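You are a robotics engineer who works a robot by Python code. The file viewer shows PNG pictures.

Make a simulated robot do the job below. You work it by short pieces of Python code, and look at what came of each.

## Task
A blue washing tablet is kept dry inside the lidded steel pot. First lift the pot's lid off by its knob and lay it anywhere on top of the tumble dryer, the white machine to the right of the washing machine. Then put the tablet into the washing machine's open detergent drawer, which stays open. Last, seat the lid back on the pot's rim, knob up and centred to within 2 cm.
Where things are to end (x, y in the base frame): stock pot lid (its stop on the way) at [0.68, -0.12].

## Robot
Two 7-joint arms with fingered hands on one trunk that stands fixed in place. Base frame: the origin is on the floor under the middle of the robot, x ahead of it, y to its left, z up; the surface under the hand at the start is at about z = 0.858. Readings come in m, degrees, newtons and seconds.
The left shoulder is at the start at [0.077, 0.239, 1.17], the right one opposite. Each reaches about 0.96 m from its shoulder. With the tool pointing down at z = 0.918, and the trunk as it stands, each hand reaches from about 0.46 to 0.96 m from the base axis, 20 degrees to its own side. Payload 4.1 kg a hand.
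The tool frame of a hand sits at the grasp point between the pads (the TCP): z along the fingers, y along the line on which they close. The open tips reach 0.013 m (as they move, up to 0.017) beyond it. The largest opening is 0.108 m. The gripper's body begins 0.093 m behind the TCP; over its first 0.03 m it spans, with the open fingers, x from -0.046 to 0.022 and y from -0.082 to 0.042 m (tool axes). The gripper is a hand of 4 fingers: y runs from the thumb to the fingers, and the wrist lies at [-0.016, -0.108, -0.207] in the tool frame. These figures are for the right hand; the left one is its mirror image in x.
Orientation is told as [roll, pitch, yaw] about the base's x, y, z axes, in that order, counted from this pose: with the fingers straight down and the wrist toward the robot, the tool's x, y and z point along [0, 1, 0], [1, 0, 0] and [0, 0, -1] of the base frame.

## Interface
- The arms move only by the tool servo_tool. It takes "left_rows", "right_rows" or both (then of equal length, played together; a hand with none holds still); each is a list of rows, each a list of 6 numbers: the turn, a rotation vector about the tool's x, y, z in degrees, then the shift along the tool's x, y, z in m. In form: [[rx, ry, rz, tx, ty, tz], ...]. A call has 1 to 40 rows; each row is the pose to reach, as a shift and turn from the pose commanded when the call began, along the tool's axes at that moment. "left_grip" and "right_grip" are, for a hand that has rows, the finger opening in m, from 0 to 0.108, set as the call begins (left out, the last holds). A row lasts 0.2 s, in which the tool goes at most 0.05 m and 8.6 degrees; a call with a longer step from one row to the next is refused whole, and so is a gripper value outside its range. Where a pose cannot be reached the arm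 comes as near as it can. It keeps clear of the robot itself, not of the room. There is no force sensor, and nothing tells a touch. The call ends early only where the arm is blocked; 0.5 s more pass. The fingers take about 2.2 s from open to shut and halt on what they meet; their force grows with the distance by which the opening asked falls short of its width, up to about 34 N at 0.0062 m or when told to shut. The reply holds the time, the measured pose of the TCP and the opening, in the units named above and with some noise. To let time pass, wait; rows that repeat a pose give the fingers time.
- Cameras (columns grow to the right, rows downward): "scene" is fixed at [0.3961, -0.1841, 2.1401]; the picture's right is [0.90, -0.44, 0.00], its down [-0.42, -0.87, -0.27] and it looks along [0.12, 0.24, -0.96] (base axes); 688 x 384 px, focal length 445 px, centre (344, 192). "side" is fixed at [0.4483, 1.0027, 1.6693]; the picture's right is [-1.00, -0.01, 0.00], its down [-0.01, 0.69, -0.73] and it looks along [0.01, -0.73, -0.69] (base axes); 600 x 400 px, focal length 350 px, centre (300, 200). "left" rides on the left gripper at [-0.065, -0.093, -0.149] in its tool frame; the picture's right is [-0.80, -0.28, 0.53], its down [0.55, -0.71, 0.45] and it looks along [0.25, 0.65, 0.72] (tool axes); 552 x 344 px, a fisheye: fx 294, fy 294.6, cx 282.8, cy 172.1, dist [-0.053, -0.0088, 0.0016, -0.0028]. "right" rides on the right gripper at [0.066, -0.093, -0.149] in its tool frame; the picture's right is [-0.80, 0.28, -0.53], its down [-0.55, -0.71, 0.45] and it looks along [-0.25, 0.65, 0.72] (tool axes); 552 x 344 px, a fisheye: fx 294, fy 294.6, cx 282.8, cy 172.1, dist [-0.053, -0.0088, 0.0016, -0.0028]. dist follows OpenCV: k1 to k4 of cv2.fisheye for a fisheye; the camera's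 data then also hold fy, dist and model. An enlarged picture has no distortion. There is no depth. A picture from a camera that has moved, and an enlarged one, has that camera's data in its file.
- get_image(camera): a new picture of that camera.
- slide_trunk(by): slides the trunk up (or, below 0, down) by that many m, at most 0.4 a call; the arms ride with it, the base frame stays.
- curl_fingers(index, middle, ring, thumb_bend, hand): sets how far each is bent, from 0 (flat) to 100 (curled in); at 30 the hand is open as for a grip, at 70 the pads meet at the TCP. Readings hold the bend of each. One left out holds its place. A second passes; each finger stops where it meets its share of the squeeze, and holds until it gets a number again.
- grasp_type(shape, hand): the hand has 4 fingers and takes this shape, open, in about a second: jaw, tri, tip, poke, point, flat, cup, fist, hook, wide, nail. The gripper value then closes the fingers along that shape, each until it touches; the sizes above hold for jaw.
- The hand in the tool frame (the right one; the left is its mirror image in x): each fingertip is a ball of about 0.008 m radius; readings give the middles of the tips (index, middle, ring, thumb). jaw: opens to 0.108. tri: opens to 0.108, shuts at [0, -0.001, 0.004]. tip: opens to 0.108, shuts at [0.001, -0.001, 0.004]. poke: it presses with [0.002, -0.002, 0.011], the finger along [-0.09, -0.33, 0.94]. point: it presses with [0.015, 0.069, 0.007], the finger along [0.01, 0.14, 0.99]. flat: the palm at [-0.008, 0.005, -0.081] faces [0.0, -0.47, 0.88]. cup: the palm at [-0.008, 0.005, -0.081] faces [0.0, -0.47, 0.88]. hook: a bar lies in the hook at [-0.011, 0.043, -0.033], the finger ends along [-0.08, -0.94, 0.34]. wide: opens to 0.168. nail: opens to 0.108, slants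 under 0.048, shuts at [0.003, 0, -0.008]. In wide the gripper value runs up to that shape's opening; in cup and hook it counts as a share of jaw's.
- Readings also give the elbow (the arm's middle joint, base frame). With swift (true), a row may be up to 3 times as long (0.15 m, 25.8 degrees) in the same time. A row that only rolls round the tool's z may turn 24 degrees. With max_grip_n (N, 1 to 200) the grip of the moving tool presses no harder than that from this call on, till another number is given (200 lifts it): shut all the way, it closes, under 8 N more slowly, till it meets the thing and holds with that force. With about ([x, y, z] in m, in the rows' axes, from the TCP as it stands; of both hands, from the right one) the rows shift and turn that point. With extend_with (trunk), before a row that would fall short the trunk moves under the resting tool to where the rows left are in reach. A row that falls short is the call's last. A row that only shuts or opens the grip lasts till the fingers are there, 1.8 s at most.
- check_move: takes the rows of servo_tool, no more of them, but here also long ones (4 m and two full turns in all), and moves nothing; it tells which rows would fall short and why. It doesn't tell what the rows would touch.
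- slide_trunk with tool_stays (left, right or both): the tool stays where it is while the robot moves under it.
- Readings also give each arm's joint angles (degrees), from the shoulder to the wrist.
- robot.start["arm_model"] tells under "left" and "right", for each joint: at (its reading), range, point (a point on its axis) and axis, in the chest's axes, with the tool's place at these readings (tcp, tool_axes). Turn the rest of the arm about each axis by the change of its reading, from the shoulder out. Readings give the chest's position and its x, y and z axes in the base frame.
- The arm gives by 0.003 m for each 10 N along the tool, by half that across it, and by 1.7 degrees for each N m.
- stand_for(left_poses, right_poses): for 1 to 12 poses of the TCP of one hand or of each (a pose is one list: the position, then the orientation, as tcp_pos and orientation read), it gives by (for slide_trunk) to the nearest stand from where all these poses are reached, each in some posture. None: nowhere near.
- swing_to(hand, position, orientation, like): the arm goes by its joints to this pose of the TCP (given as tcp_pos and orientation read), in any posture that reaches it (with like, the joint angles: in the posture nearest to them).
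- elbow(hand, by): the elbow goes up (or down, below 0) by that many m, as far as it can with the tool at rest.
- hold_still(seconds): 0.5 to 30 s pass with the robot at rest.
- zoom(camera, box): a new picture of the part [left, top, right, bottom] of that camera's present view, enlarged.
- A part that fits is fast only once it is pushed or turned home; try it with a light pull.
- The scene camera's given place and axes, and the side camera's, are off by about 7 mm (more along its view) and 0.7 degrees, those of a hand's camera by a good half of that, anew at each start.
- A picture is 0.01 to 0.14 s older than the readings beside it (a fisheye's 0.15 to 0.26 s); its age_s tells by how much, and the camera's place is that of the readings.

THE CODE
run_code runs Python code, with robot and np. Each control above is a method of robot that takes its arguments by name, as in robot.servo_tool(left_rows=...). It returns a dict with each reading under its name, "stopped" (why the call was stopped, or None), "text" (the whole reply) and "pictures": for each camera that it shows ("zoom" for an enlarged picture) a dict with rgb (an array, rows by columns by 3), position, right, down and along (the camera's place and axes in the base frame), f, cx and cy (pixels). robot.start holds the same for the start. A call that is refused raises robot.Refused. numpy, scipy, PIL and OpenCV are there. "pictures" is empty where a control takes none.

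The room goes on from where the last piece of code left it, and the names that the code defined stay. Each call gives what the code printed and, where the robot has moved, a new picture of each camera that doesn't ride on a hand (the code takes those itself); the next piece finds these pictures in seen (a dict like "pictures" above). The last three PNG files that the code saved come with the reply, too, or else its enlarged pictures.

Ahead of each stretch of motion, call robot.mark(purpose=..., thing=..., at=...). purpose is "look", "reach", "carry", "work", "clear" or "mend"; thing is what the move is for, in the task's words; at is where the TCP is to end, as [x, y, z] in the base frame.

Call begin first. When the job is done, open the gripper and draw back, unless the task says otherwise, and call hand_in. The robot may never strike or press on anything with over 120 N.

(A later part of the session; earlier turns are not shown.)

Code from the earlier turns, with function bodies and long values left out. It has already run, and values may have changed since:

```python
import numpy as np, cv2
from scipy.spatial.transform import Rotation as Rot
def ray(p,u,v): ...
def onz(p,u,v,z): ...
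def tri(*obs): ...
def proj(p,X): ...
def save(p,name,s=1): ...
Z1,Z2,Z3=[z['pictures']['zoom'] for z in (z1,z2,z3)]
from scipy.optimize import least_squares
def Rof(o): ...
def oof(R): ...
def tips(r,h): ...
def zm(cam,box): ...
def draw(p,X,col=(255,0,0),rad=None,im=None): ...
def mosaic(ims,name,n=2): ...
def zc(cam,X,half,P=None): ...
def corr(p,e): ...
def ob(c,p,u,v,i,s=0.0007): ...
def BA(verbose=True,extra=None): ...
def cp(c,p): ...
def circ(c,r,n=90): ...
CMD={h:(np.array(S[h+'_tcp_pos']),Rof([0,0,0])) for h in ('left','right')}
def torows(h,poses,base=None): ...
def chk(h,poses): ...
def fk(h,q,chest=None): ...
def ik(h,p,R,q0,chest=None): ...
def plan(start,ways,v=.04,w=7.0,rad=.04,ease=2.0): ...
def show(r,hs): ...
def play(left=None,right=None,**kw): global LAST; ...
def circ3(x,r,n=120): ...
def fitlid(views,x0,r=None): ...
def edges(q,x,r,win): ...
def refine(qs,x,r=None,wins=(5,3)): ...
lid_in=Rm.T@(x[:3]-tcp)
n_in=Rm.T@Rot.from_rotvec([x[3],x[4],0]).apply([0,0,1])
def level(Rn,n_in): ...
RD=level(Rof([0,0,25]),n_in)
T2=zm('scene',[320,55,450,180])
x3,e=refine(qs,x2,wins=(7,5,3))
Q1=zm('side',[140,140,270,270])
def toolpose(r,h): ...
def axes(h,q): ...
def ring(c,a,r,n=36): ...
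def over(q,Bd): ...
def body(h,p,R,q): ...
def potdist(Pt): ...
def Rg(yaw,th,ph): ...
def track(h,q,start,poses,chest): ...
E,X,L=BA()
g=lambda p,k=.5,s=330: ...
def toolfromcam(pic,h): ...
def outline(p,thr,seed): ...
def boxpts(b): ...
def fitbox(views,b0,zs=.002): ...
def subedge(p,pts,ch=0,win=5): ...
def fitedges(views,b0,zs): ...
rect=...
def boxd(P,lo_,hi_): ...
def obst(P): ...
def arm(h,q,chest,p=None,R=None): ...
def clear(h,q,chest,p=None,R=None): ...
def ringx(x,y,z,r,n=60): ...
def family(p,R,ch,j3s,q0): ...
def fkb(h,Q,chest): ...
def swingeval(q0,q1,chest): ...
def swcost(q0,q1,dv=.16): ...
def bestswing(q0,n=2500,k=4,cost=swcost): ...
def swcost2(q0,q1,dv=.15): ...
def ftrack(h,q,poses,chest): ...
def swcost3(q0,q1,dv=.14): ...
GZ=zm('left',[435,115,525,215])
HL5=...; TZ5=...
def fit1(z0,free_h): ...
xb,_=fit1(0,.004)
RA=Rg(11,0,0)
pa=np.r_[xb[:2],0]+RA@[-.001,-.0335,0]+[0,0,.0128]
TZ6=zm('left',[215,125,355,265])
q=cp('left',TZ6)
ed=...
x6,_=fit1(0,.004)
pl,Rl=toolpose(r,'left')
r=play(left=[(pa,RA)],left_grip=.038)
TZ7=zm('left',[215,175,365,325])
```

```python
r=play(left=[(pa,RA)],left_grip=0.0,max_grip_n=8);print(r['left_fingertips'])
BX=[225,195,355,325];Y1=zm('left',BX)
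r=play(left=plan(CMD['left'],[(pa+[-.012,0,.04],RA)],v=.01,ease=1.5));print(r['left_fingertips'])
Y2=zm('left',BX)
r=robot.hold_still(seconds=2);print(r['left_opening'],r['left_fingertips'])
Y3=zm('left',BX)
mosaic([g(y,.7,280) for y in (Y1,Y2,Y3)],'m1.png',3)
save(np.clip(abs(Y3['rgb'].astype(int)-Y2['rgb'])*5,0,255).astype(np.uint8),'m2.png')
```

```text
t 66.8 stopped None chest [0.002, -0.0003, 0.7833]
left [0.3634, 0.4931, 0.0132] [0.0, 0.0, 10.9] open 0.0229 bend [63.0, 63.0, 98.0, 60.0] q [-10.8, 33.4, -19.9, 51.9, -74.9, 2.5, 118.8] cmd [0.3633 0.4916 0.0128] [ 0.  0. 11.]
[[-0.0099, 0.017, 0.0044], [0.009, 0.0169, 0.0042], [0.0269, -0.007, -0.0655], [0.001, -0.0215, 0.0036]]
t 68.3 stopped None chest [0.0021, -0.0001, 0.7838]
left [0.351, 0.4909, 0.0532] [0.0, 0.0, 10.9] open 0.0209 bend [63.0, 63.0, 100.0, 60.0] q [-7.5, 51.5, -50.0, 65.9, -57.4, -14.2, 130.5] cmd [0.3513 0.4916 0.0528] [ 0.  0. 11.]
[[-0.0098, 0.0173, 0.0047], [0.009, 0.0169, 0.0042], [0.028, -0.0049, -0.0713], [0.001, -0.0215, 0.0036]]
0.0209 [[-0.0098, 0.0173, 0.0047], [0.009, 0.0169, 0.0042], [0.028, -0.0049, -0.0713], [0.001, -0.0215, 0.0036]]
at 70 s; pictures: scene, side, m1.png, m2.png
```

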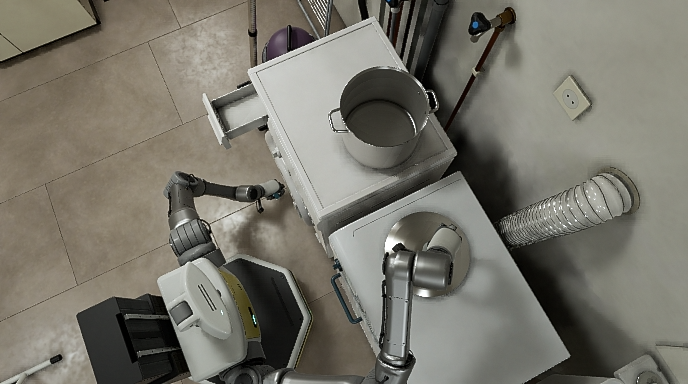

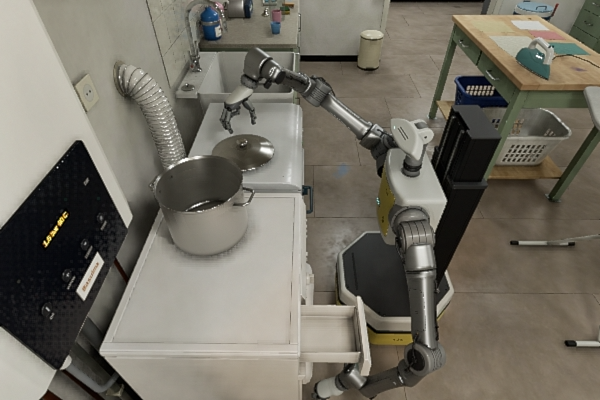

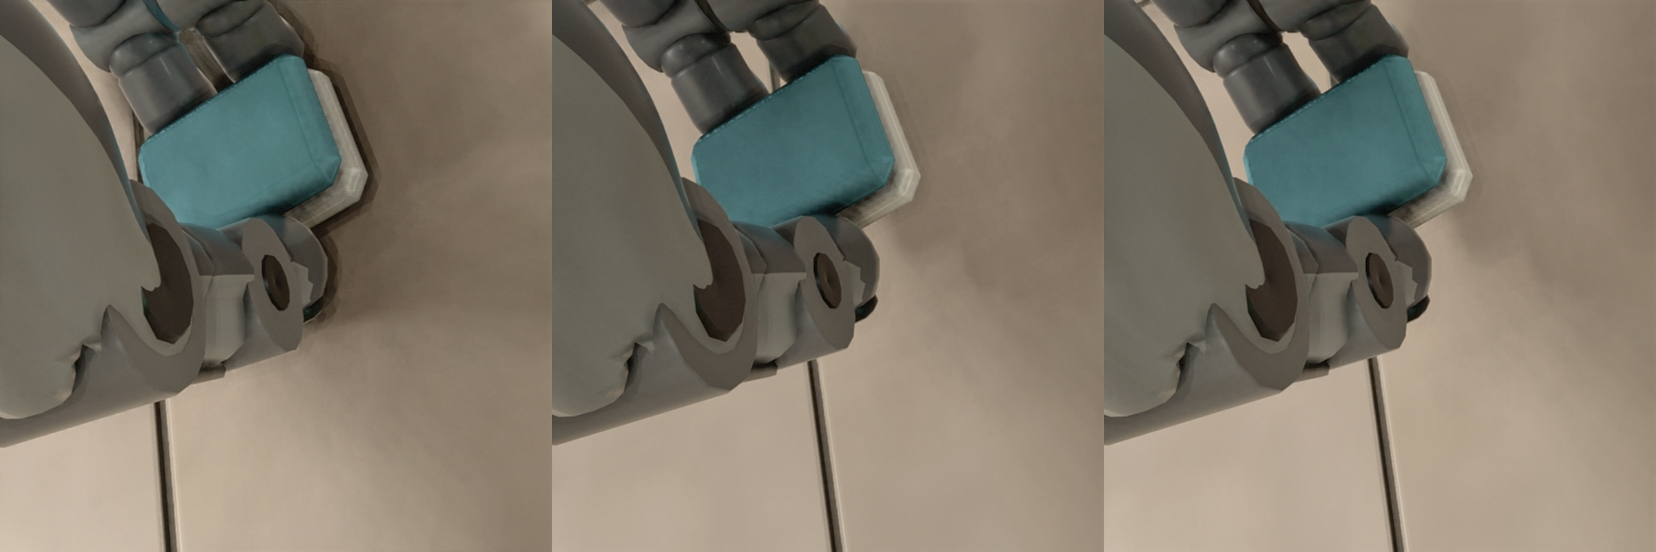

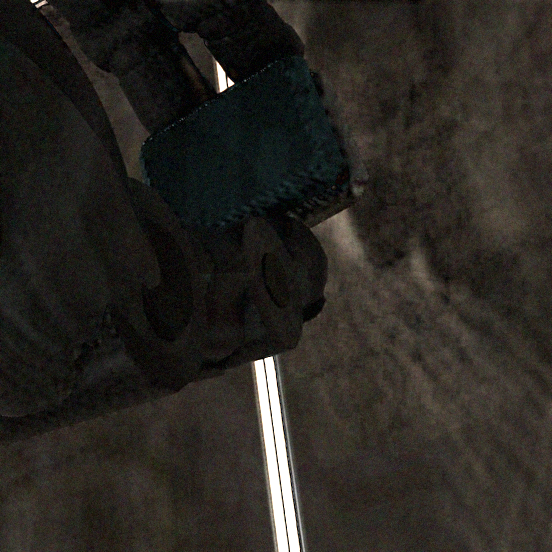

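```python
qn=np.array(r['left_joint angles']);chest=np.array(r['chest position']);print(r['trunk travel left (down, up)'])
for up,pz in ((.62,.25),(.55,.32)):
  for Rb,Rd in ((Rg(18,12,0),Rg(18,0,0)),(Rg(25,15,0),Rg(30,5,0))):
    pb=np.array([.135,.56,pz]);ch=chest+[0,0,up]
    path1=plan(CMD['left'],[([.29,.5,.11],Rg(13,4,0)),(pb,Rb)],v=.03,ease=2)
    tr1=ftrack('left',qn,path1,chest);qb=tr1[-1][0]
    cs=min(clear('left',qb,chest+[0,0,d])['drawer'] for d in np.linspace(0,up,16))
    pd=np.array([.368,.572,.776])
    path2=plan((pb+[0,0,up],Rb),[([.2,.563,.895],Rb),([pd[0],pd[1],.885],Rd),(pd,Rd)],v=.03,ease=2)
    tr2=ftrack('left',qb,path2,ch);Q=np.array([t[0] for t in tr1+tr2])
    print(up,pz,oof(Rd).round(0),'qb',qb.round(0),'slide clear',cs,'end',Q[-1].round(0),'min',Q.min(0).round(0),'max',Q.max(0).round(0),'step',abs(np.diff(Q,axis=0)).max().round(0),round(max(t[1] for t in tr1+tr2),1))
    print('   ',chk('left',path1+[(p_-[0,0,up],R_) for p_,R_ in path2]).split('\n')[0][:200])
    Bd=body('left',pd,Rd,Q[-1]);print('   ',{k:int(min(obst(v)[o].min() for o in ('washer','drawer'))*1000) for k,v in Bd.items()})
```

```text
[-0.29, 0.65]
0.62 0.25 [ 0.  0. 18.] qb [-43.  90. -42. 104. -57. -21. 152.] slide clear 58 end [ -8.  69. -54.  81. -33. -19. 123.] min [-43.  52. -59.  67. -57. -25. 123.] max [ -8.  95. -42. 108. -26. -15. 152.] step 7.0 0.2
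    every row is in reach
    {'j6': 98, 'link': 94, 'fore': 148, 'flange': 63, 'cam': 86}
0.62 0.25 [-0.  5. 30.] qb [-39.  92. -48. 106. -44. -23. 149.] slide clear 58 end [ -2.  71. -62.  87. -11. -29. 117.] min [-39.  52. -62.  67. -56. -33. 117.] max [ -2.  96. -48. 111.  -6. -15. 149.] step 7.0 0.2
    every row is in reach
    {'j6': 105, 'link': 98, 'fore': 147, 'flange': 69, 'cam': 96}
0.55 0.32 [ 0.  0. 18.] qb [-52. 106. -39. 112. -64. -28. 170.] slide clear 58 end [-13.  77. -48.  96. -20. -24. 113.] min [-52.  52. -59.  67. -64. -28. 113.] max [ -8. 110. -32. 114. -17. -15. 170.] step 11.0 0.3
    every row is in reach
    {'j6': 97, 'link': 91, 'fore': 142, 'flange': 63, 'cam': 86}
0.55 0.32 [-0.  5. 30.] qb [-47. 107. -44. 114. -55. -26. 168.] slide clear 58 end [-11.  77. -48. 101.  -0. -35. 105.] min [-47.  52. -60.  67. -55. -36. 105.] max [ -8. 111. -38. 118.   4. -15. 168.] step 12.0 0.2
    every row is in reach
    {'j6': 104, 'link': 94, 'fore': 138, 'flange': 69, 'cam': 96}
at 70 s; pictures: scene, side
```

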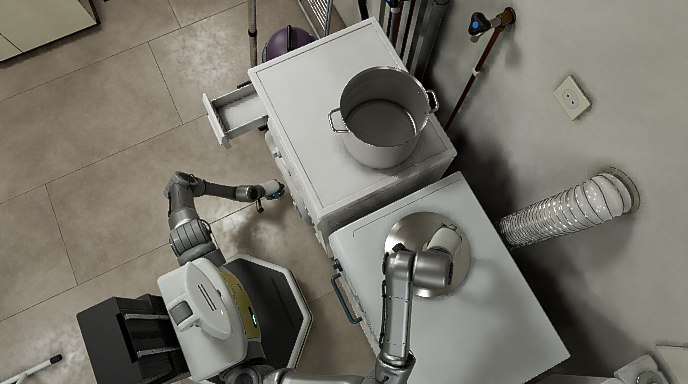

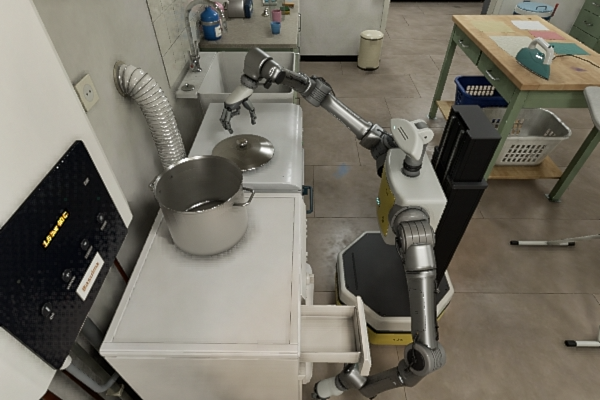

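```python
Rb=Rg(25,15,0);Rd=Rg(30,3,0);pb=np.array([.145,.56,.23]);pd=np.array([.368,.571,.776])
def held(r):
    y=zm('left',BX);px=y['rgb'].astype(int);bl=((px[...,2]-px[...,0])>8).mean();print('  held?',r['left_opening'],round(bl,3));YS.append(y);return r['left_opening']>.017 and bl>.04
YS=[]
robot.mark(purpose='carry',thing='blue washing tablet into the detergent drawer',at=[float(v) for v in pd])
r=play(left=plan(CMD['left'],[([.29,.505,.105],Rg(14,4,0)),(pb,Rb)],v=.028,w=4,rad=.04,ease=3));print(r['left_elbow'])
qb=np.array(r['left_joint angles']);chest=np.array(r['chest position'])
cs=min(clear('left',qb,chest+[0,0,d])['drawer'] for d in np.linspace(0,.63,22));print('slide clear',cs)
if held(r) and cs>25 and not r['stopped']:
    z0_=chest[2]
    r=robot.slide_trunk(by=.33,tool_stays='right');show(r,['left','right'])
    if held(r) and not r['stopped']:
        r=robot.slide_trunk(by=.30,tool_stays='right');show(r,['left','right']);held(r)
    CMD['left']=(pb+[0,0,r['chest position'][2]-z0_],Rb);print(CMD['left'][0],r['right_elbow'],r['left_elbow'])
mosaic([g(y,.7,280) for y in YS],'m1.png',3)
```

```text
t 73.5 stopped None chest [0.0018, 0.0002, 0.7833]
left [0.1449, 0.5608, 0.2302] [0.0, 15.2, 25.1] open 0.0206 bend [63.0, 62.0, 100.0, 61.0] q [-35.4, 89.3, -49.6, 104.7, -39.7, -23.0, 142.9] cmd [0.145 0.56  0.23 ] [ 0. 15. 25.]
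[-0.0078, 0.6143, 0.7703]
slide clear 47
  held? 0.0206 0.073
t 79.0 stopped None chest [0.0032, 0.0022, 1.1115]
left [0.1456, 0.5609, 0.5596] [0.1, 15.3, 25.2] open 0.0207 bend [63.0, 63.0, 100.0, 60.0] q [-34.6, 89.8, -50.9, 104.6, -40.6, -23.1, 144.3] cmd [0.145 0.56  0.23 ] [ 0. 15. 25.]
right [0.6732, -0.1199, 0.9853] [0.7, 4.9, 25.2] open 0.0748 bend [42.0, 42.0, 95.0, 42.0] q [81.9, 57.4, -68.4, 111.0, 72.5, -68.7, 49.8] cmd [ 0.676 -0.121  0.985] [ 1.   4.9 25. ]
  held? 0.0207 0.075
t 84.1 stopped None chest [0.0031, 0.0027, 1.4107]
left [0.1458, 0.5612, 0.8594] [0.0, 15.2, 25.0] open 0.0205 bend [63.0, 62.0, 100.0, 61.0] q [-35.1, 89.9, -50.3, 104.8, -40.6, -23.1, 144.3] cmd [0.145 0.56  0.23 ] [ 0. 15. 25.]
right [0.6731, -0.1198, 0.9853] [0.7, 4.9, 25.2] open 0.0748 bend [42.0, 42.0, 95.0, 42.0] q [57.4, 45.0, -79.9, 97.4, 41.1, -49.5, 54.9] cmd [ 0.676 -0.121  0.985] [ 1.   4.9 25. ]
  held? 0.0205 0.074
[0.145  0.56   0.8574] [0.3917, -0.4367, 1.2876] [-0.0052, 0.619, 1.4034]
at 84 s; pictures: scene, side, m1.png
```

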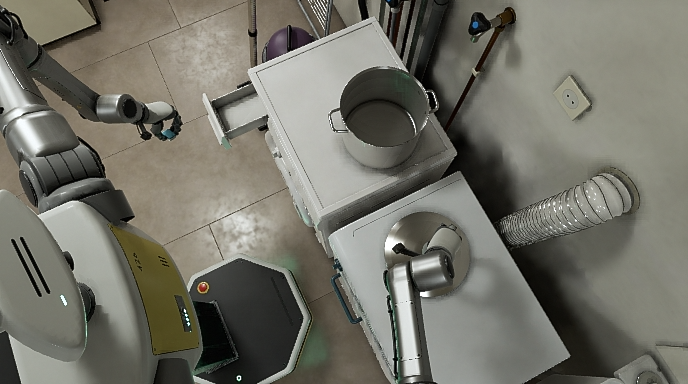

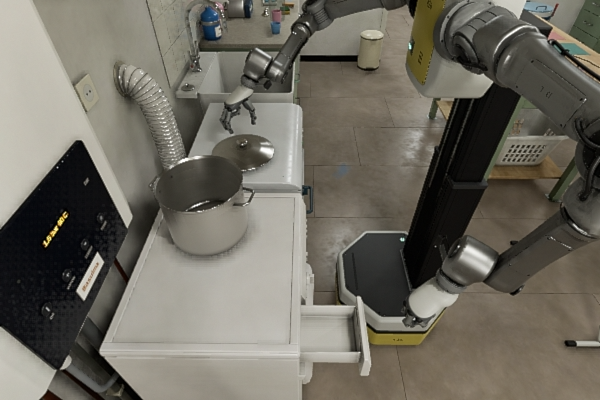

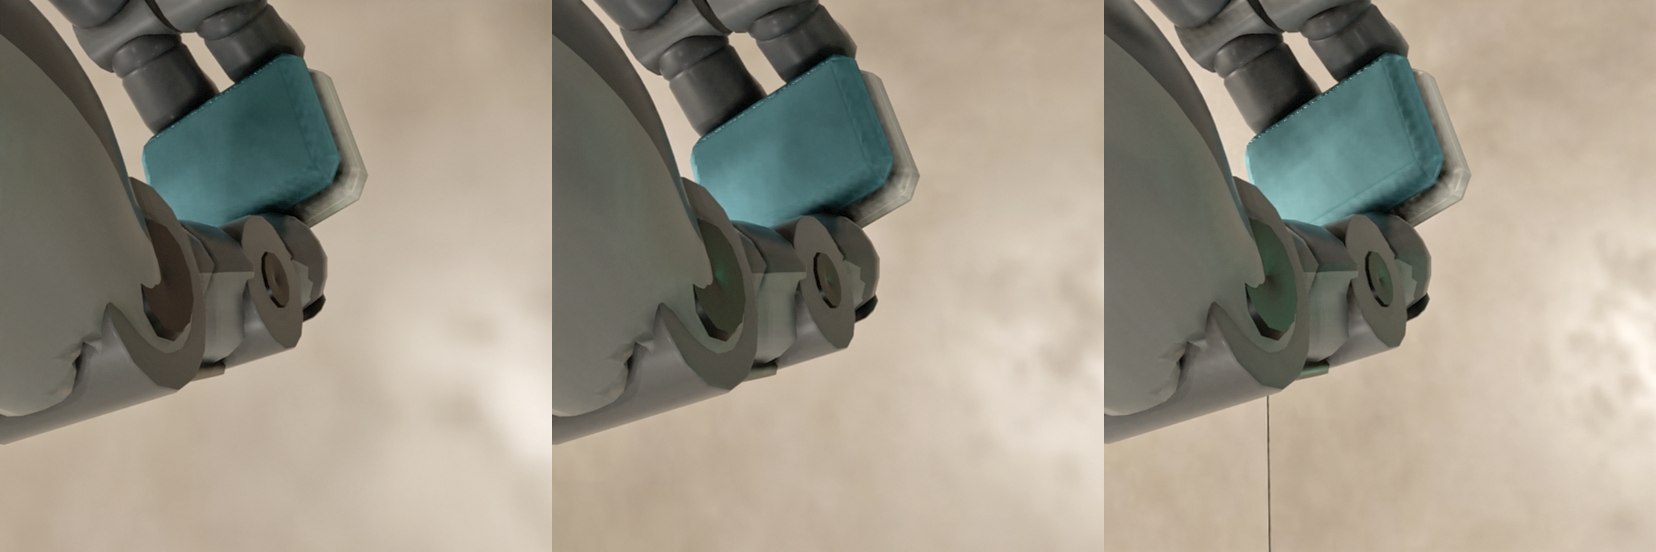

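```python
CMD['left']=(np.array([.145,.56,.8585]),Rb)
path=plan(CMD['left'],[([.21,.563,.885],Rg(26,12,0)),([pd[0]-.004,pd[1],.882],Rd),(pd+[-.002,0,.06],Rd)],v=.03,w=4,rad=.03,ease=2.5)
r=play(left=path);YS=[];held(r)
HL6=robot.get_image(camera='left')['pictures']['left'];DZ=zm('left',[150,60,470,344]);q=cp('left',DZ)
im=draw(q,rect(.30,.447,.511,.635,.813),im=g(DZ,.8,260));im=draw(q,rect(.302,.447,.513,.633,.759),(0,255,0),im=im);save(im,'m2.png',2)
V1=zm('scene',[190,70,290,160]);V2=zm('side',[280,270,400,390]);T=tips(r,'left')
mosaic([draw(cp('scene',V1),T,rad=.008),draw(cp('side',V2),T,rad=.008)],'m1.png')
```

```text
t 87.6 stopped None chest [0.0045, 0.0022, 1.4157]
left [0.3654, 0.5716, 0.8372] [0.1, 3.0, 29.8] open 0.0209 bend [63.0, 63.0, 100.0, 60.0] q [-4.4, 78.2, -60.0, 97.6, -12.5, -33.5, 120.5] cmd [0.366 0.571 0.836] [ 0.  3. 30.]
  held? 0.0209 0.077
at 88 s; pictures: scene, side, m2.png, m1.png
```

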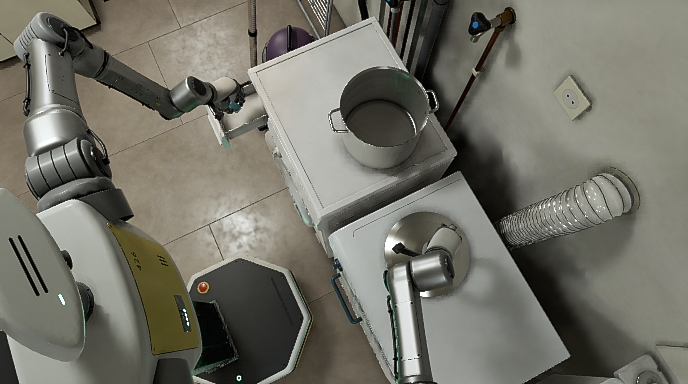

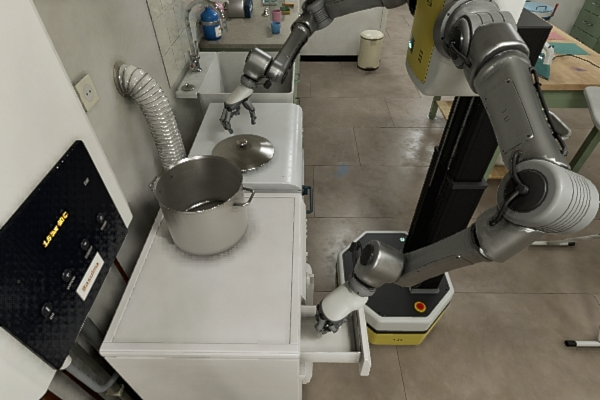

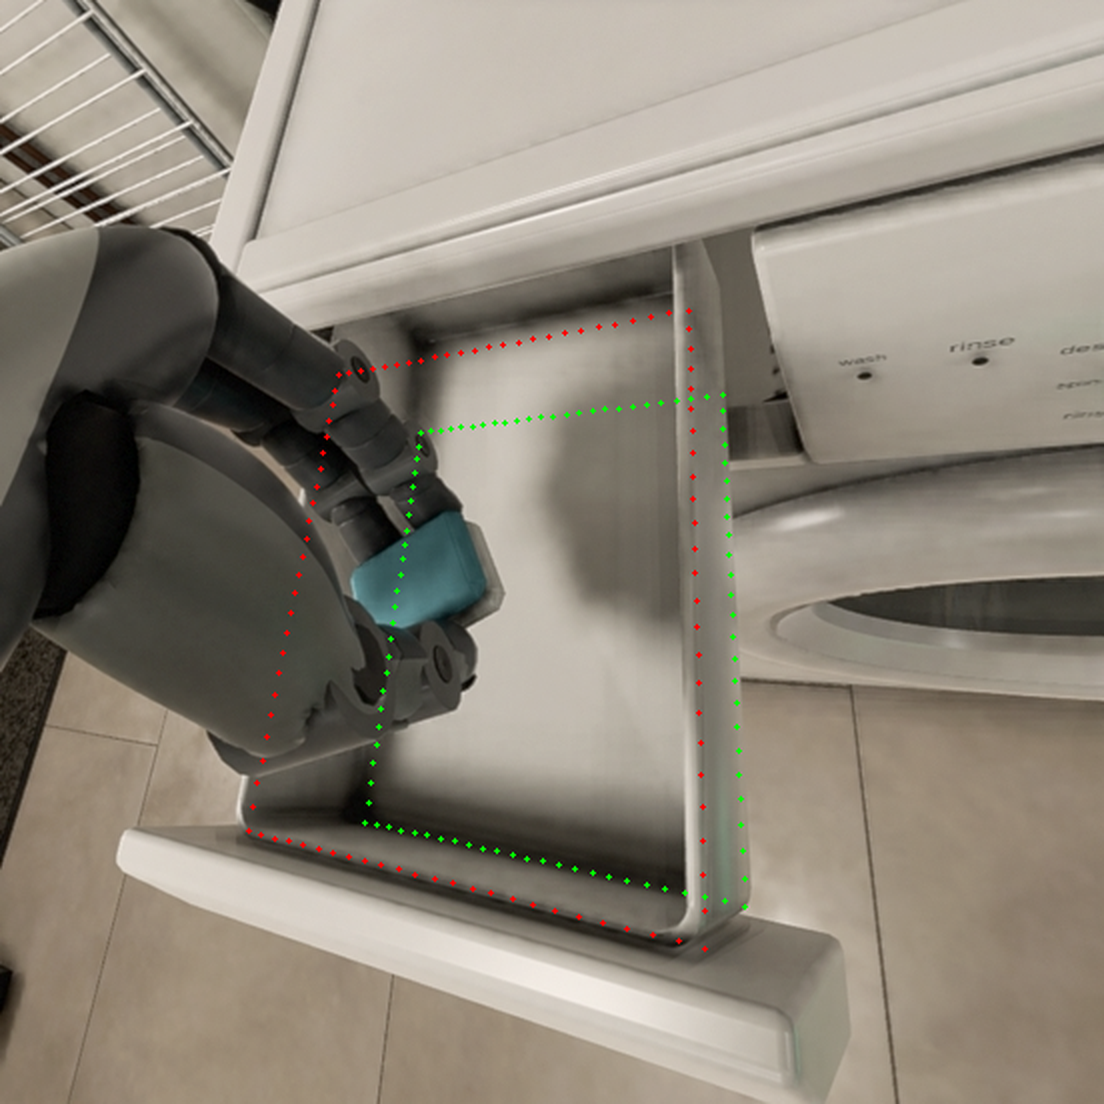

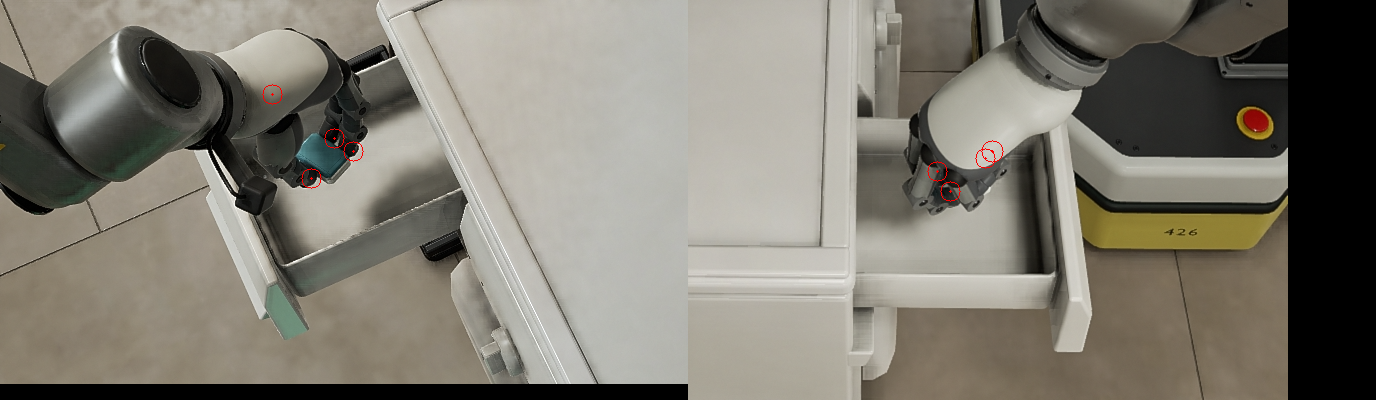

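```python
top=onz(q,245/2,826/2,.813);print(top,[onz(q,355/2,815/2,z).round(4).tolist() for z in (.752,.759,.766)])
pd=np.array([.370,.572,.7755])
r=play(left=plan(CMD['left'],[(pd,Rd)],v=.017,ease=2));YS=[];held(r)
robot.mark(purpose='clear',thing='blue washing tablet',at=[.33,.575,.96])
r=play(left=[(pd,Rd)],left_grip=.046);print(r['left_fingertips'])
YS.append(zm('left',BX))
mosaic([g(y,.7,280) for y in YS],'m1.png',2)
```

```text
[0.3008 0.6362 0.813 ] [[0.3024, 0.6423, 0.752], [0.3032, 0.6372, 0.759], [0.304, 0.6322, 0.766]]
t 89.2 stopped None chest [0.0046, 0.002, 1.4137]
left [0.3699, 0.5734, 0.7776] [0.0, 3.0, 29.8] open 0.0209 bend [63.0, 63.0, 100.0, 60.0] q [-3.4, 69.3, -60.0, 85.9, -16.2, -29.5, 120.2] cmd [0.37   0.572  0.7755] [ 0.  3. 30.]
  held? 0.0209 0.073
t 90.8 stopped None chest [0.0045, 0.002, 1.4136]
left [0.3698, 0.5737, 0.7778] [0.1, 3.0, 29.8] open 0.044 bend [52.0, 52.0, 95.0, 53.0] q [-3.4, 69.4, -59.9, 85.9, -16.2, -29.6, 120.2] cmd [0.37   0.572  0.7755] [ 0.  3. 30.]
[[-0.0098, 0.031, 0.0052], [0.0086, 0.0314, 0.0041], [0.0271, -0.0078, -0.06], [0.0029, -0.0308, 0.0029]]
at 91 s; pictures: scene, side, m1.png
```

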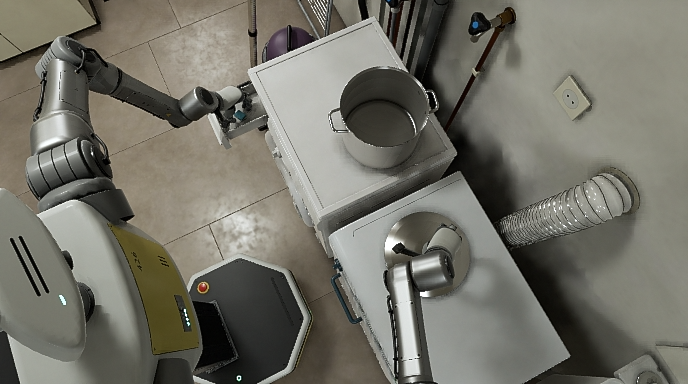

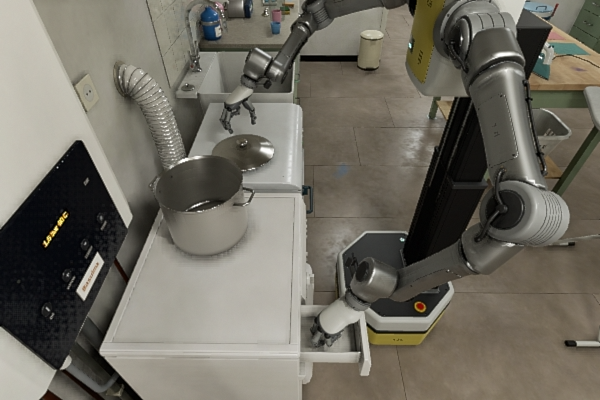

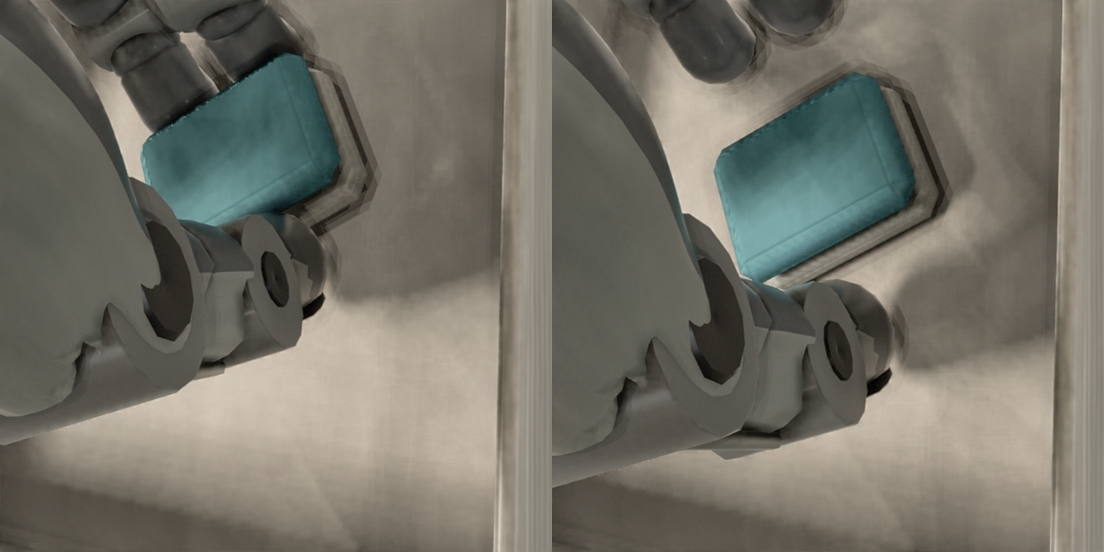

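```python
RN=r;pr,Rr=toolpose(r,'right');print(pr,oof(Rr),r['right_joint angles'])
H4=robot.get_image(camera='right')['pictures']['right'];print(Rr.T@(H4['position']-pr))
Kd=np.array([.6817,-.1189,.917])
C1=zc('right',Kd,35,{'right':H4});C2=zc('side',Kd,12);C5=zc('side',Kd-[0,0,.04],45);C4=zc('scene',Kd-[0,0,.04],60)
x4,e=refine([cp('side',C5),cp('scene',C4)],x3,wins=(7,5,3));print(x4,e)
mosaic([draw(cp('right',C1),circ(Kd,.0205,40)),draw(cp('side',C2),circ(Kd,.0205,40))],'m1.png')
CMD['right']=(pr.copy(),RD)
for yaw in (25,30,35):
    RP=level(Rof([0,0,yaw]),n_in)
    print(yaw,chk('right',[([.68,-.12,.915],RD),([.69,-.05,1.13],RD),([.727,.271,1.13],RP),([.727,.271,1.088],RP)]).split('\n')[0])
    print(ftrack('right',np.array(r['right_joint angles']),plan(CMD['right'],[([.69,-.05,1.13],RD),([.727,.271,1.13],RP),([.727,.271,1.088],RP)]),np.array(r['chest position']))[-1])
```

```text
[ 0.6731 -0.1197  0.9858] [ 0.7  4.9 25.2] [57.2, 44.9, -80.1, 97.3, 40.7, -49.3, 55.1]
[ 0.0658 -0.093  -0.1503]
[ 0.6847 -0.1184  0.8701  0.0068  0.0142] 0.6223461424422414
25 every row is in reach
(array([ 89.0277, -18.0636, -88.8695,  20.5384,  78.5743, -48.4471,
        39.3002]), np.float64(1.1766531927561459))
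30 every row is in reach
(array([ 88.9334, -17.4493, -87.4085,  20.6506,  80.6177, -47.3328,
        32.3011]), np.float64(1.284131080760347))
35 every row is in reach
(array([ 89.3742, -16.7474, -88.2934,  20.8861,  85.4361, -45.9703,
        25.2662]), np.float64(1.9929188710368695))
at 91 s; pictures: scene, side, m1.png
```

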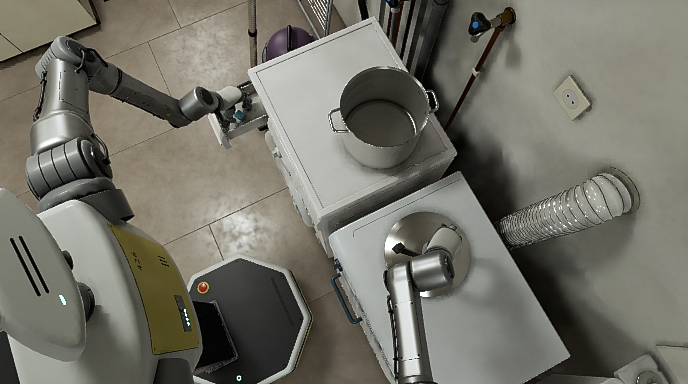

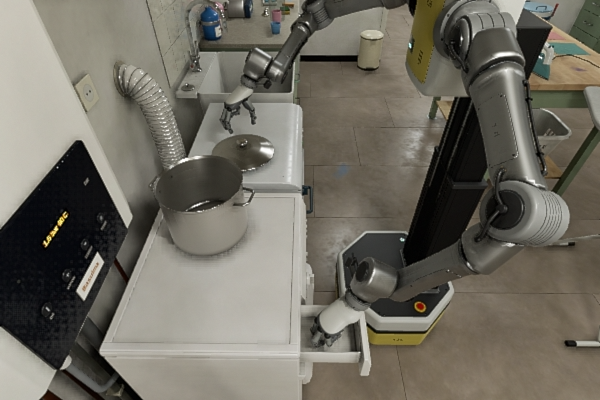

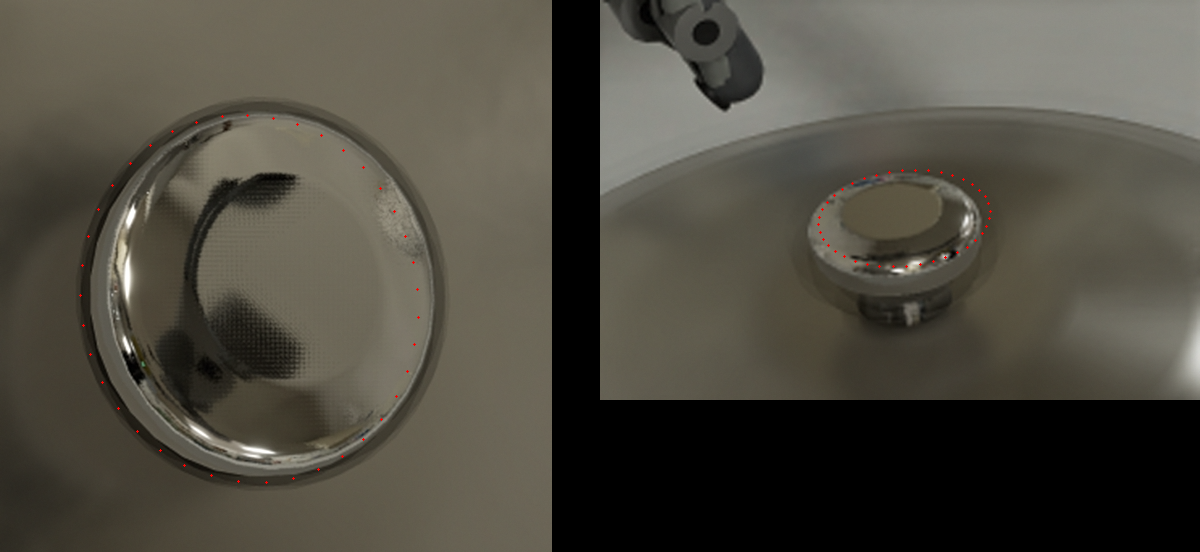

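```python
print(tri((cp('right',C1),263,293),(cp('side',C2),295,231)))
G2=np.array([.678,-.119,.914])
robot.mark(purpose='clear',thing='blue washing tablet',at=[.30,.58,.985])
r=play(left=plan(CMD['left'],[(pd+[-.003,0,.075],Rd)],v=.025,ease=1.5)+[])
lp=plan(CMD['left'],[([.355,.573,.92],Rd),([.30,.58,.985],Rg(22,3,0))],v=.03,rad=.03,ease=2)
rp=plan(CMD['right'],[([G2[0],G2[1],.985],RD)],v=.002,ease=1)
print(chk('left',lp).split('\n')[0])
r=play(left=lp,right=rp[:len(lp)-1]+[rp[-1]],left_grip=.108)
robot.mark(purpose='reach',thing="pot's lid (knob) on the tumble dryer",at=[float(v) for v in G2])
z0_=r['chest position'][2];zt=r['right_tcp_pos'][2]
r=robot.slide_trunk(by=-.068);show(r,['left','right'])
for h in CMD: CMD[h]=(CMD[h][0]+[0,0,-.068],CMD[h][1])
T=tips(r,'right');H5=robot.get_image(camera='right')['pictures']['right']
C1=zc('right',Kd,75,{'right':H5});C2=zc('side',Kd+[0,0,.01],20)
mosaic([draw(cp('right',C1),T,(0,255,0),.008),C2['rgb']],'m1.png')
```

```text
(array([ 0.6845, -0.12  ,  0.9123]), [0.0001, 0.0001])
t 92.2 stopped None chest [0.0045, 0.0021, 1.4141]
left [0.3662, 0.5718, 0.8529] [0.1, 3.0, 29.8] open 0.0441 bend [52.0, 52.0, 95.0, 53.0] q [-4.6, 80.7, -59.9, 100.2, -11.5, -34.0, 120.7] cmd [0.367  0.572  0.8505] [ 0.  3. 30.]
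every row is in reach
t 94.9 stopped None chest [0.0039, 0.0008, 1.4134]
left [0.3007, 0.5801, 0.9857] [-0.1, 3.0, 22.4] open 0.1058 bend [30.0, 30.0, 95.0, 30.0] q [-24.8, 107.9, -49.5, 114.7, -37.0, -26.6, 151.5] cmd [0.3   0.58  0.985] [-0.  3. 22.]
right [0.6781, -0.1218, 0.9838] [0.7, 4.9, 25.2] open 0.0748 bend [42.0, 42.0, 95.0, 42.0] q [57.6, 44.5, -80.0, 96.1, 41.5, -48.9, 54.4] cmd [ 0.678 -0.119  0.985] [ 1.   4.9 25. ]
t 96.3 stopped None chest [0.0041, 0.0022, 1.3458]
left [0.3007, 0.5791, 0.9191] [0.0, 3.0, 22.2] open 0.1058 bend [30.0, 30.0, 95.0, 30.0] q [-23.2, 108.1, -51.2, 114.8, -37.5, -26.6, 152.1] cmd [0.3   0.58  0.985] [-0.  3. 22.]
right [0.6782, -0.1218, 0.9171] [0.7, 4.9, 25.2] open 0.0748 bend [42.0, 42.0, 95.0, 42.0] q [57.5, 44.5, -79.9, 96.2, 41.4, -48.9, 54.3] cmd [ 0.678 -0.119  0.985] [ 1.   4.9 25. ]
at 96 s; pictures: scene, side, m1.png
```

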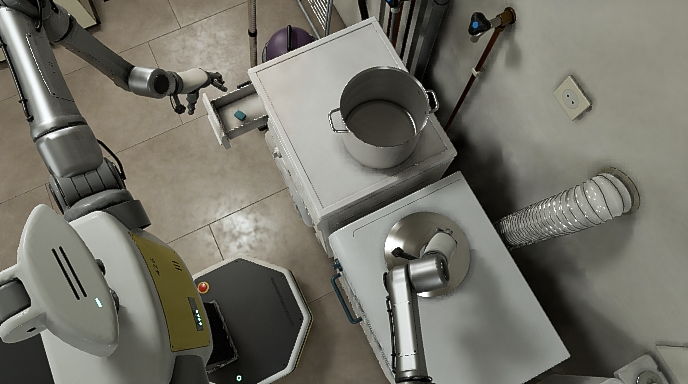

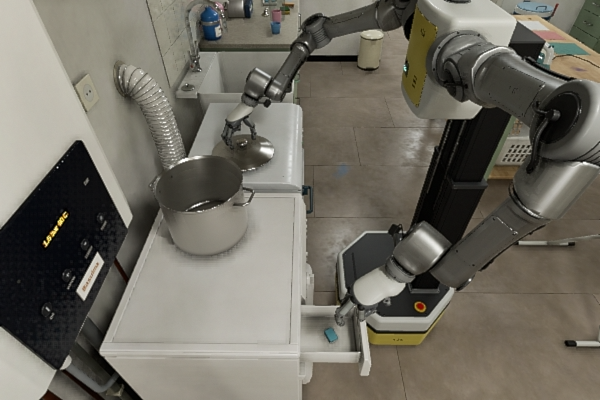

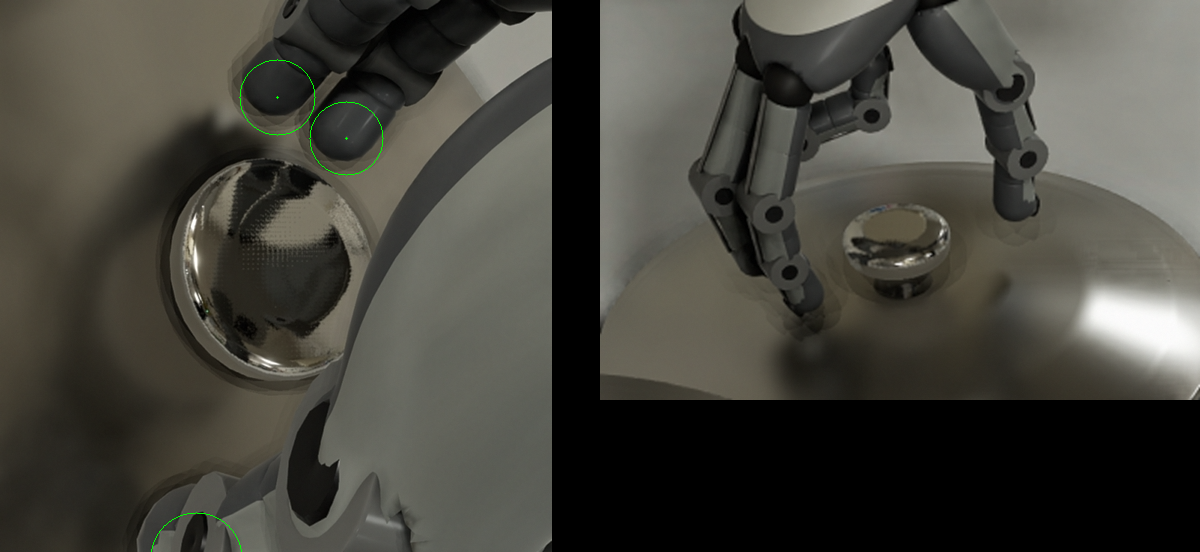

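```python
G3=CMD['right'][0]+[.002,.001,-.0042]
r=play(right=[(G3,RD)]*10,right_grip=0.0,max_grip_n=200);print(r['right_fingertips'])
C1=zc('right',Kd,70,{'right':H5});C2=zc('side',Kd+[0,0,.01],20);ims=[C1['rgb'],C2['rgb']]
if .02<r['right_opening']<.036:
    robot.mark(purpose='carry',thing="pot's lid back onto the pot's rim",at=[.729,.271,1.09])
    r=play(right=plan(CMD['right'],[(G3+[0,0,.04],RD)],v=.014,ease=1.5));print(r['right_fingertips'])
    tcp,Rm=toolpose(r,'right');c=tcp+Rm@lid_in
    C5=zc('side',c,45);C4=zc('scene',c,60);qs=[cp('side',C5),cp('scene',C4)]
    x5,e=refine(qs,np.r_[c,0,0],wins=(10,6,3));print(x5,e,np.degrees(x5[3:]),x5[:3]-tcp)
    ims+=[draw(q,circ3(x5,L[3],60)) for q in qs]
mosaic(ims,'m1.png')
```

```text
t 99.5 stopped None chest [0.0057, 0.0028, 1.344]
right [0.6799, -0.1199, 0.9117] [0.7, 5.0, 25.2] open 0.0273 bend [62.0, 60.0, 100.0, 58.0] q [57.4, 43.9, -80.0, 95.2, 41.5, -48.6, 54.0] cmd [ 0.68   -0.118   0.9128] [ 1.   4.9 25. ]
[[0.0107, 0.0196, 0.0045], [-0.009, 0.0216, 0.0039], [-0.0275, -0.0057, -0.0702], [-0.0012, -0.0223, 0.0026]]
t 101.8 stopped None chest [0.0057, 0.0028, 1.344]
right [0.6793, -0.1191, 0.953] [0.7, 5.0, 25.2] open 0.0248 bend [62.0, 61.0, 100.0, 58.0] q [60.0, 46.2, -78.5, 99.4, 44.6, -51.9, 53.9] cmd [ 0.68   -0.118   0.9528] [ 1.   4.9 25. ]
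[[0.0107, 0.0183, 0.0045], [-0.0101, 0.0206, 0.0039], [-0.0275, -0.0057, -0.0702], [-0.0012, -0.0212, 0.0015]]
[ 0.6865 -0.1173  0.9117  0.0158  0.017 ] 0.7326604382858065 [0.9051 0.9715] [ 0.0072  0.0018 -0.0413]
at 102 s; pictures: scene, side, m1.png
```

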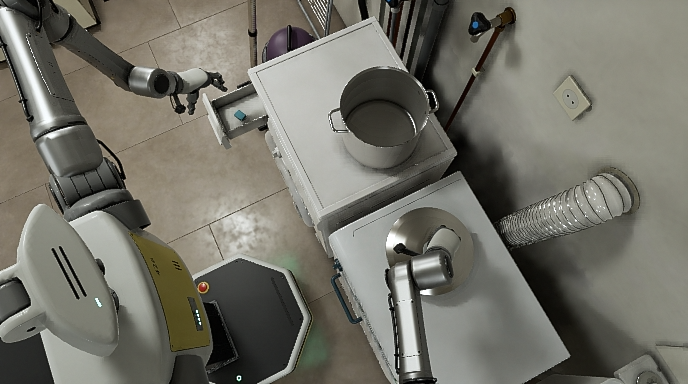

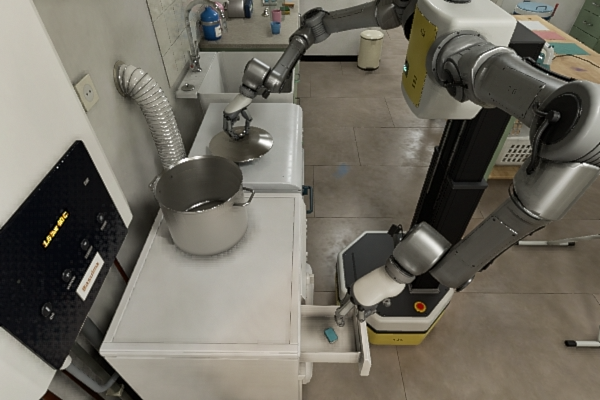

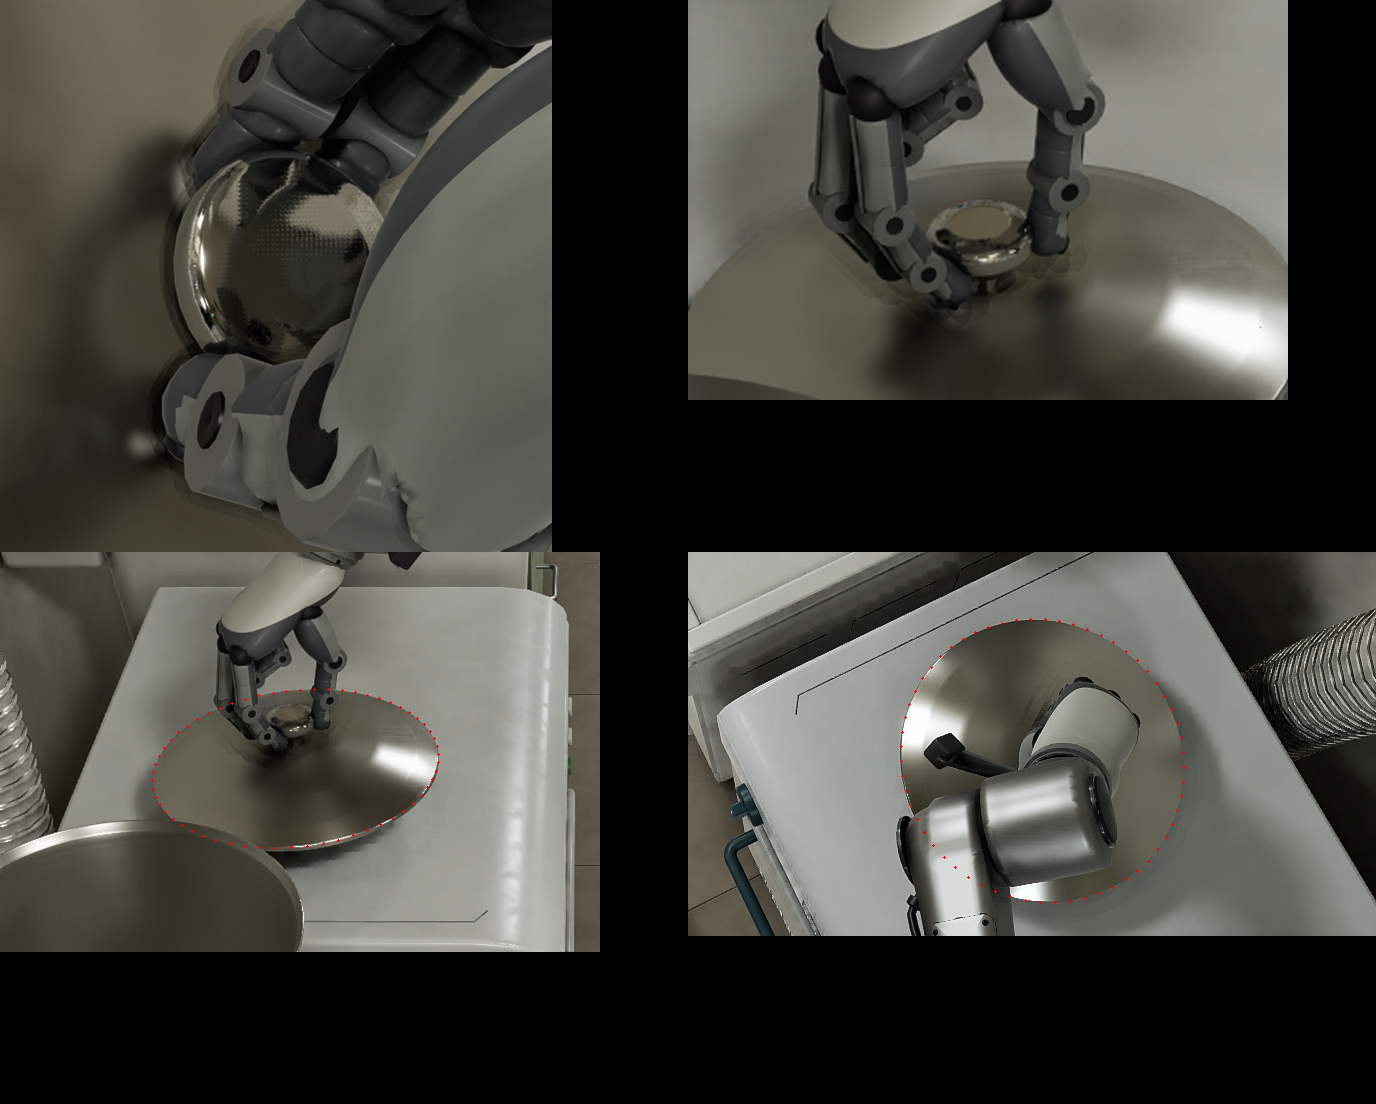

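```python
T2b=zm('scene',[320,55,450,180]);Q1b=zm('side',[140,140,270,270])
xa,_=refine([cp('side',Q1),cp('scene',T2)],np.r_[L[:2],1.05,0,0],r=.1205,wins=(5,3));xp,_=refine([cp('side',Q1b),cp('scene',T2b)],xa,r=.1205,wins=(5,3));print('pot before/now',xa,xp)
x0l,_=refine([cp('side',Z2),cp('scene',Z1)],np.r_[L[:3],0,0],wins=(5,3));print('lid at start',x0l)
RP=Rot.from_euler('z',5,degrees=True).as_matrix()@RD;offc=Rot.from_euler('z',5,degrees=True).apply(x5[:3]-CMD['right'][0])
SEAT=x0l[:3]-offc;print(SEAT)
path=plan(CMD['right'],[([.685,-.10,1.09],RD),([.695,0.0,1.145],RD),([SEAT[0]-.004,SEAT[1]-.03,1.14],RP),(SEAT+[0,0,.028],RP)],v=.036,rad=.04,ease=3)
t=chk('right',path);print(len(path),t.split('\n')[0]);print(np.array([p_ for p_,_ in path]).round(3).tolist())
if t.startswith('every'):
    robot.mark(purpose='carry',thing="pot's lid back onto the pot's rim",at=[float(v) for v in SEAT])
    r=play(right=path);tcp,Rm=toolpose(r,'right')
    Z1n=zm('scene',[320,45,450,175]);Z2n=zm('side',[140,130,270,260]);qs=[cp('side',Z2n),cp('scene',Z1n)]
    x6,e=refine(qs,np.r_[x0l[:3]+[0,0,.028],0,0],wins=(7,5,3));print(x6,e,np.degrees(x6[3:]),x6[:3]-x0l[:3])
    mosaic([draw(q,circ3(x6,L[3],60)) for q in qs],'m1.png')
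```

```text
pot before/now [ 0.7346  0.2741  1.0503  0.0052 -0.0041] [ 0.7346  0.2742  1.0503  0.0054 -0.0055]
lid at start [0.7353 0.2736 1.0531 0.006  0.0053]
[0.7289 0.2723 1.0943]
18 every row is in reach
[[0.68, -0.117, 0.959], [0.681, -0.115, 0.976], [0.682, -0.111, 1.006], [0.683, -0.106, 1.041], [0.685, -0.099, 1.074], [0.687, -0.08, 1.099], [0.69, -0.051, 1.117], [0.693, -0.019, 1.133], [0.697, 0.014, 1.142], [0.701, 0.048, 1.144], [0.705, 0.083, 1.143], [0.71, 0.119, 1.143], [0.714, 0.154, 1.142], [0.718, 0.189, 1.141], [0.723, 0.224, 1.14], [0.726, 0.252, 1.134], [0.728, 0.267, 1.125], [0.729, 0.272, 1.122]]
t 106.8 stopped None chest [0.0042, 0.0034, 1.3474]
right [0.7292, 0.2694, 1.1211] [1.0, 5.1, 30.1] open 0.024 bend [63.0, 61.0, 100.0, 58.0] q [94.9, -4.9, -79.6, 42.7, 73.6, -57.5, 42.4] cmd [0.7289 0.2723 1.1223] [ 1.   4.9 30. ]
[0.7329 0.2725 1.0838 0.0071 0.0449] 0.8644626759859303 [0.4059 2.5747] [-0.0023 -0.0011  0.0306]
at 107 s; pictures: scene, side, m1.png
```

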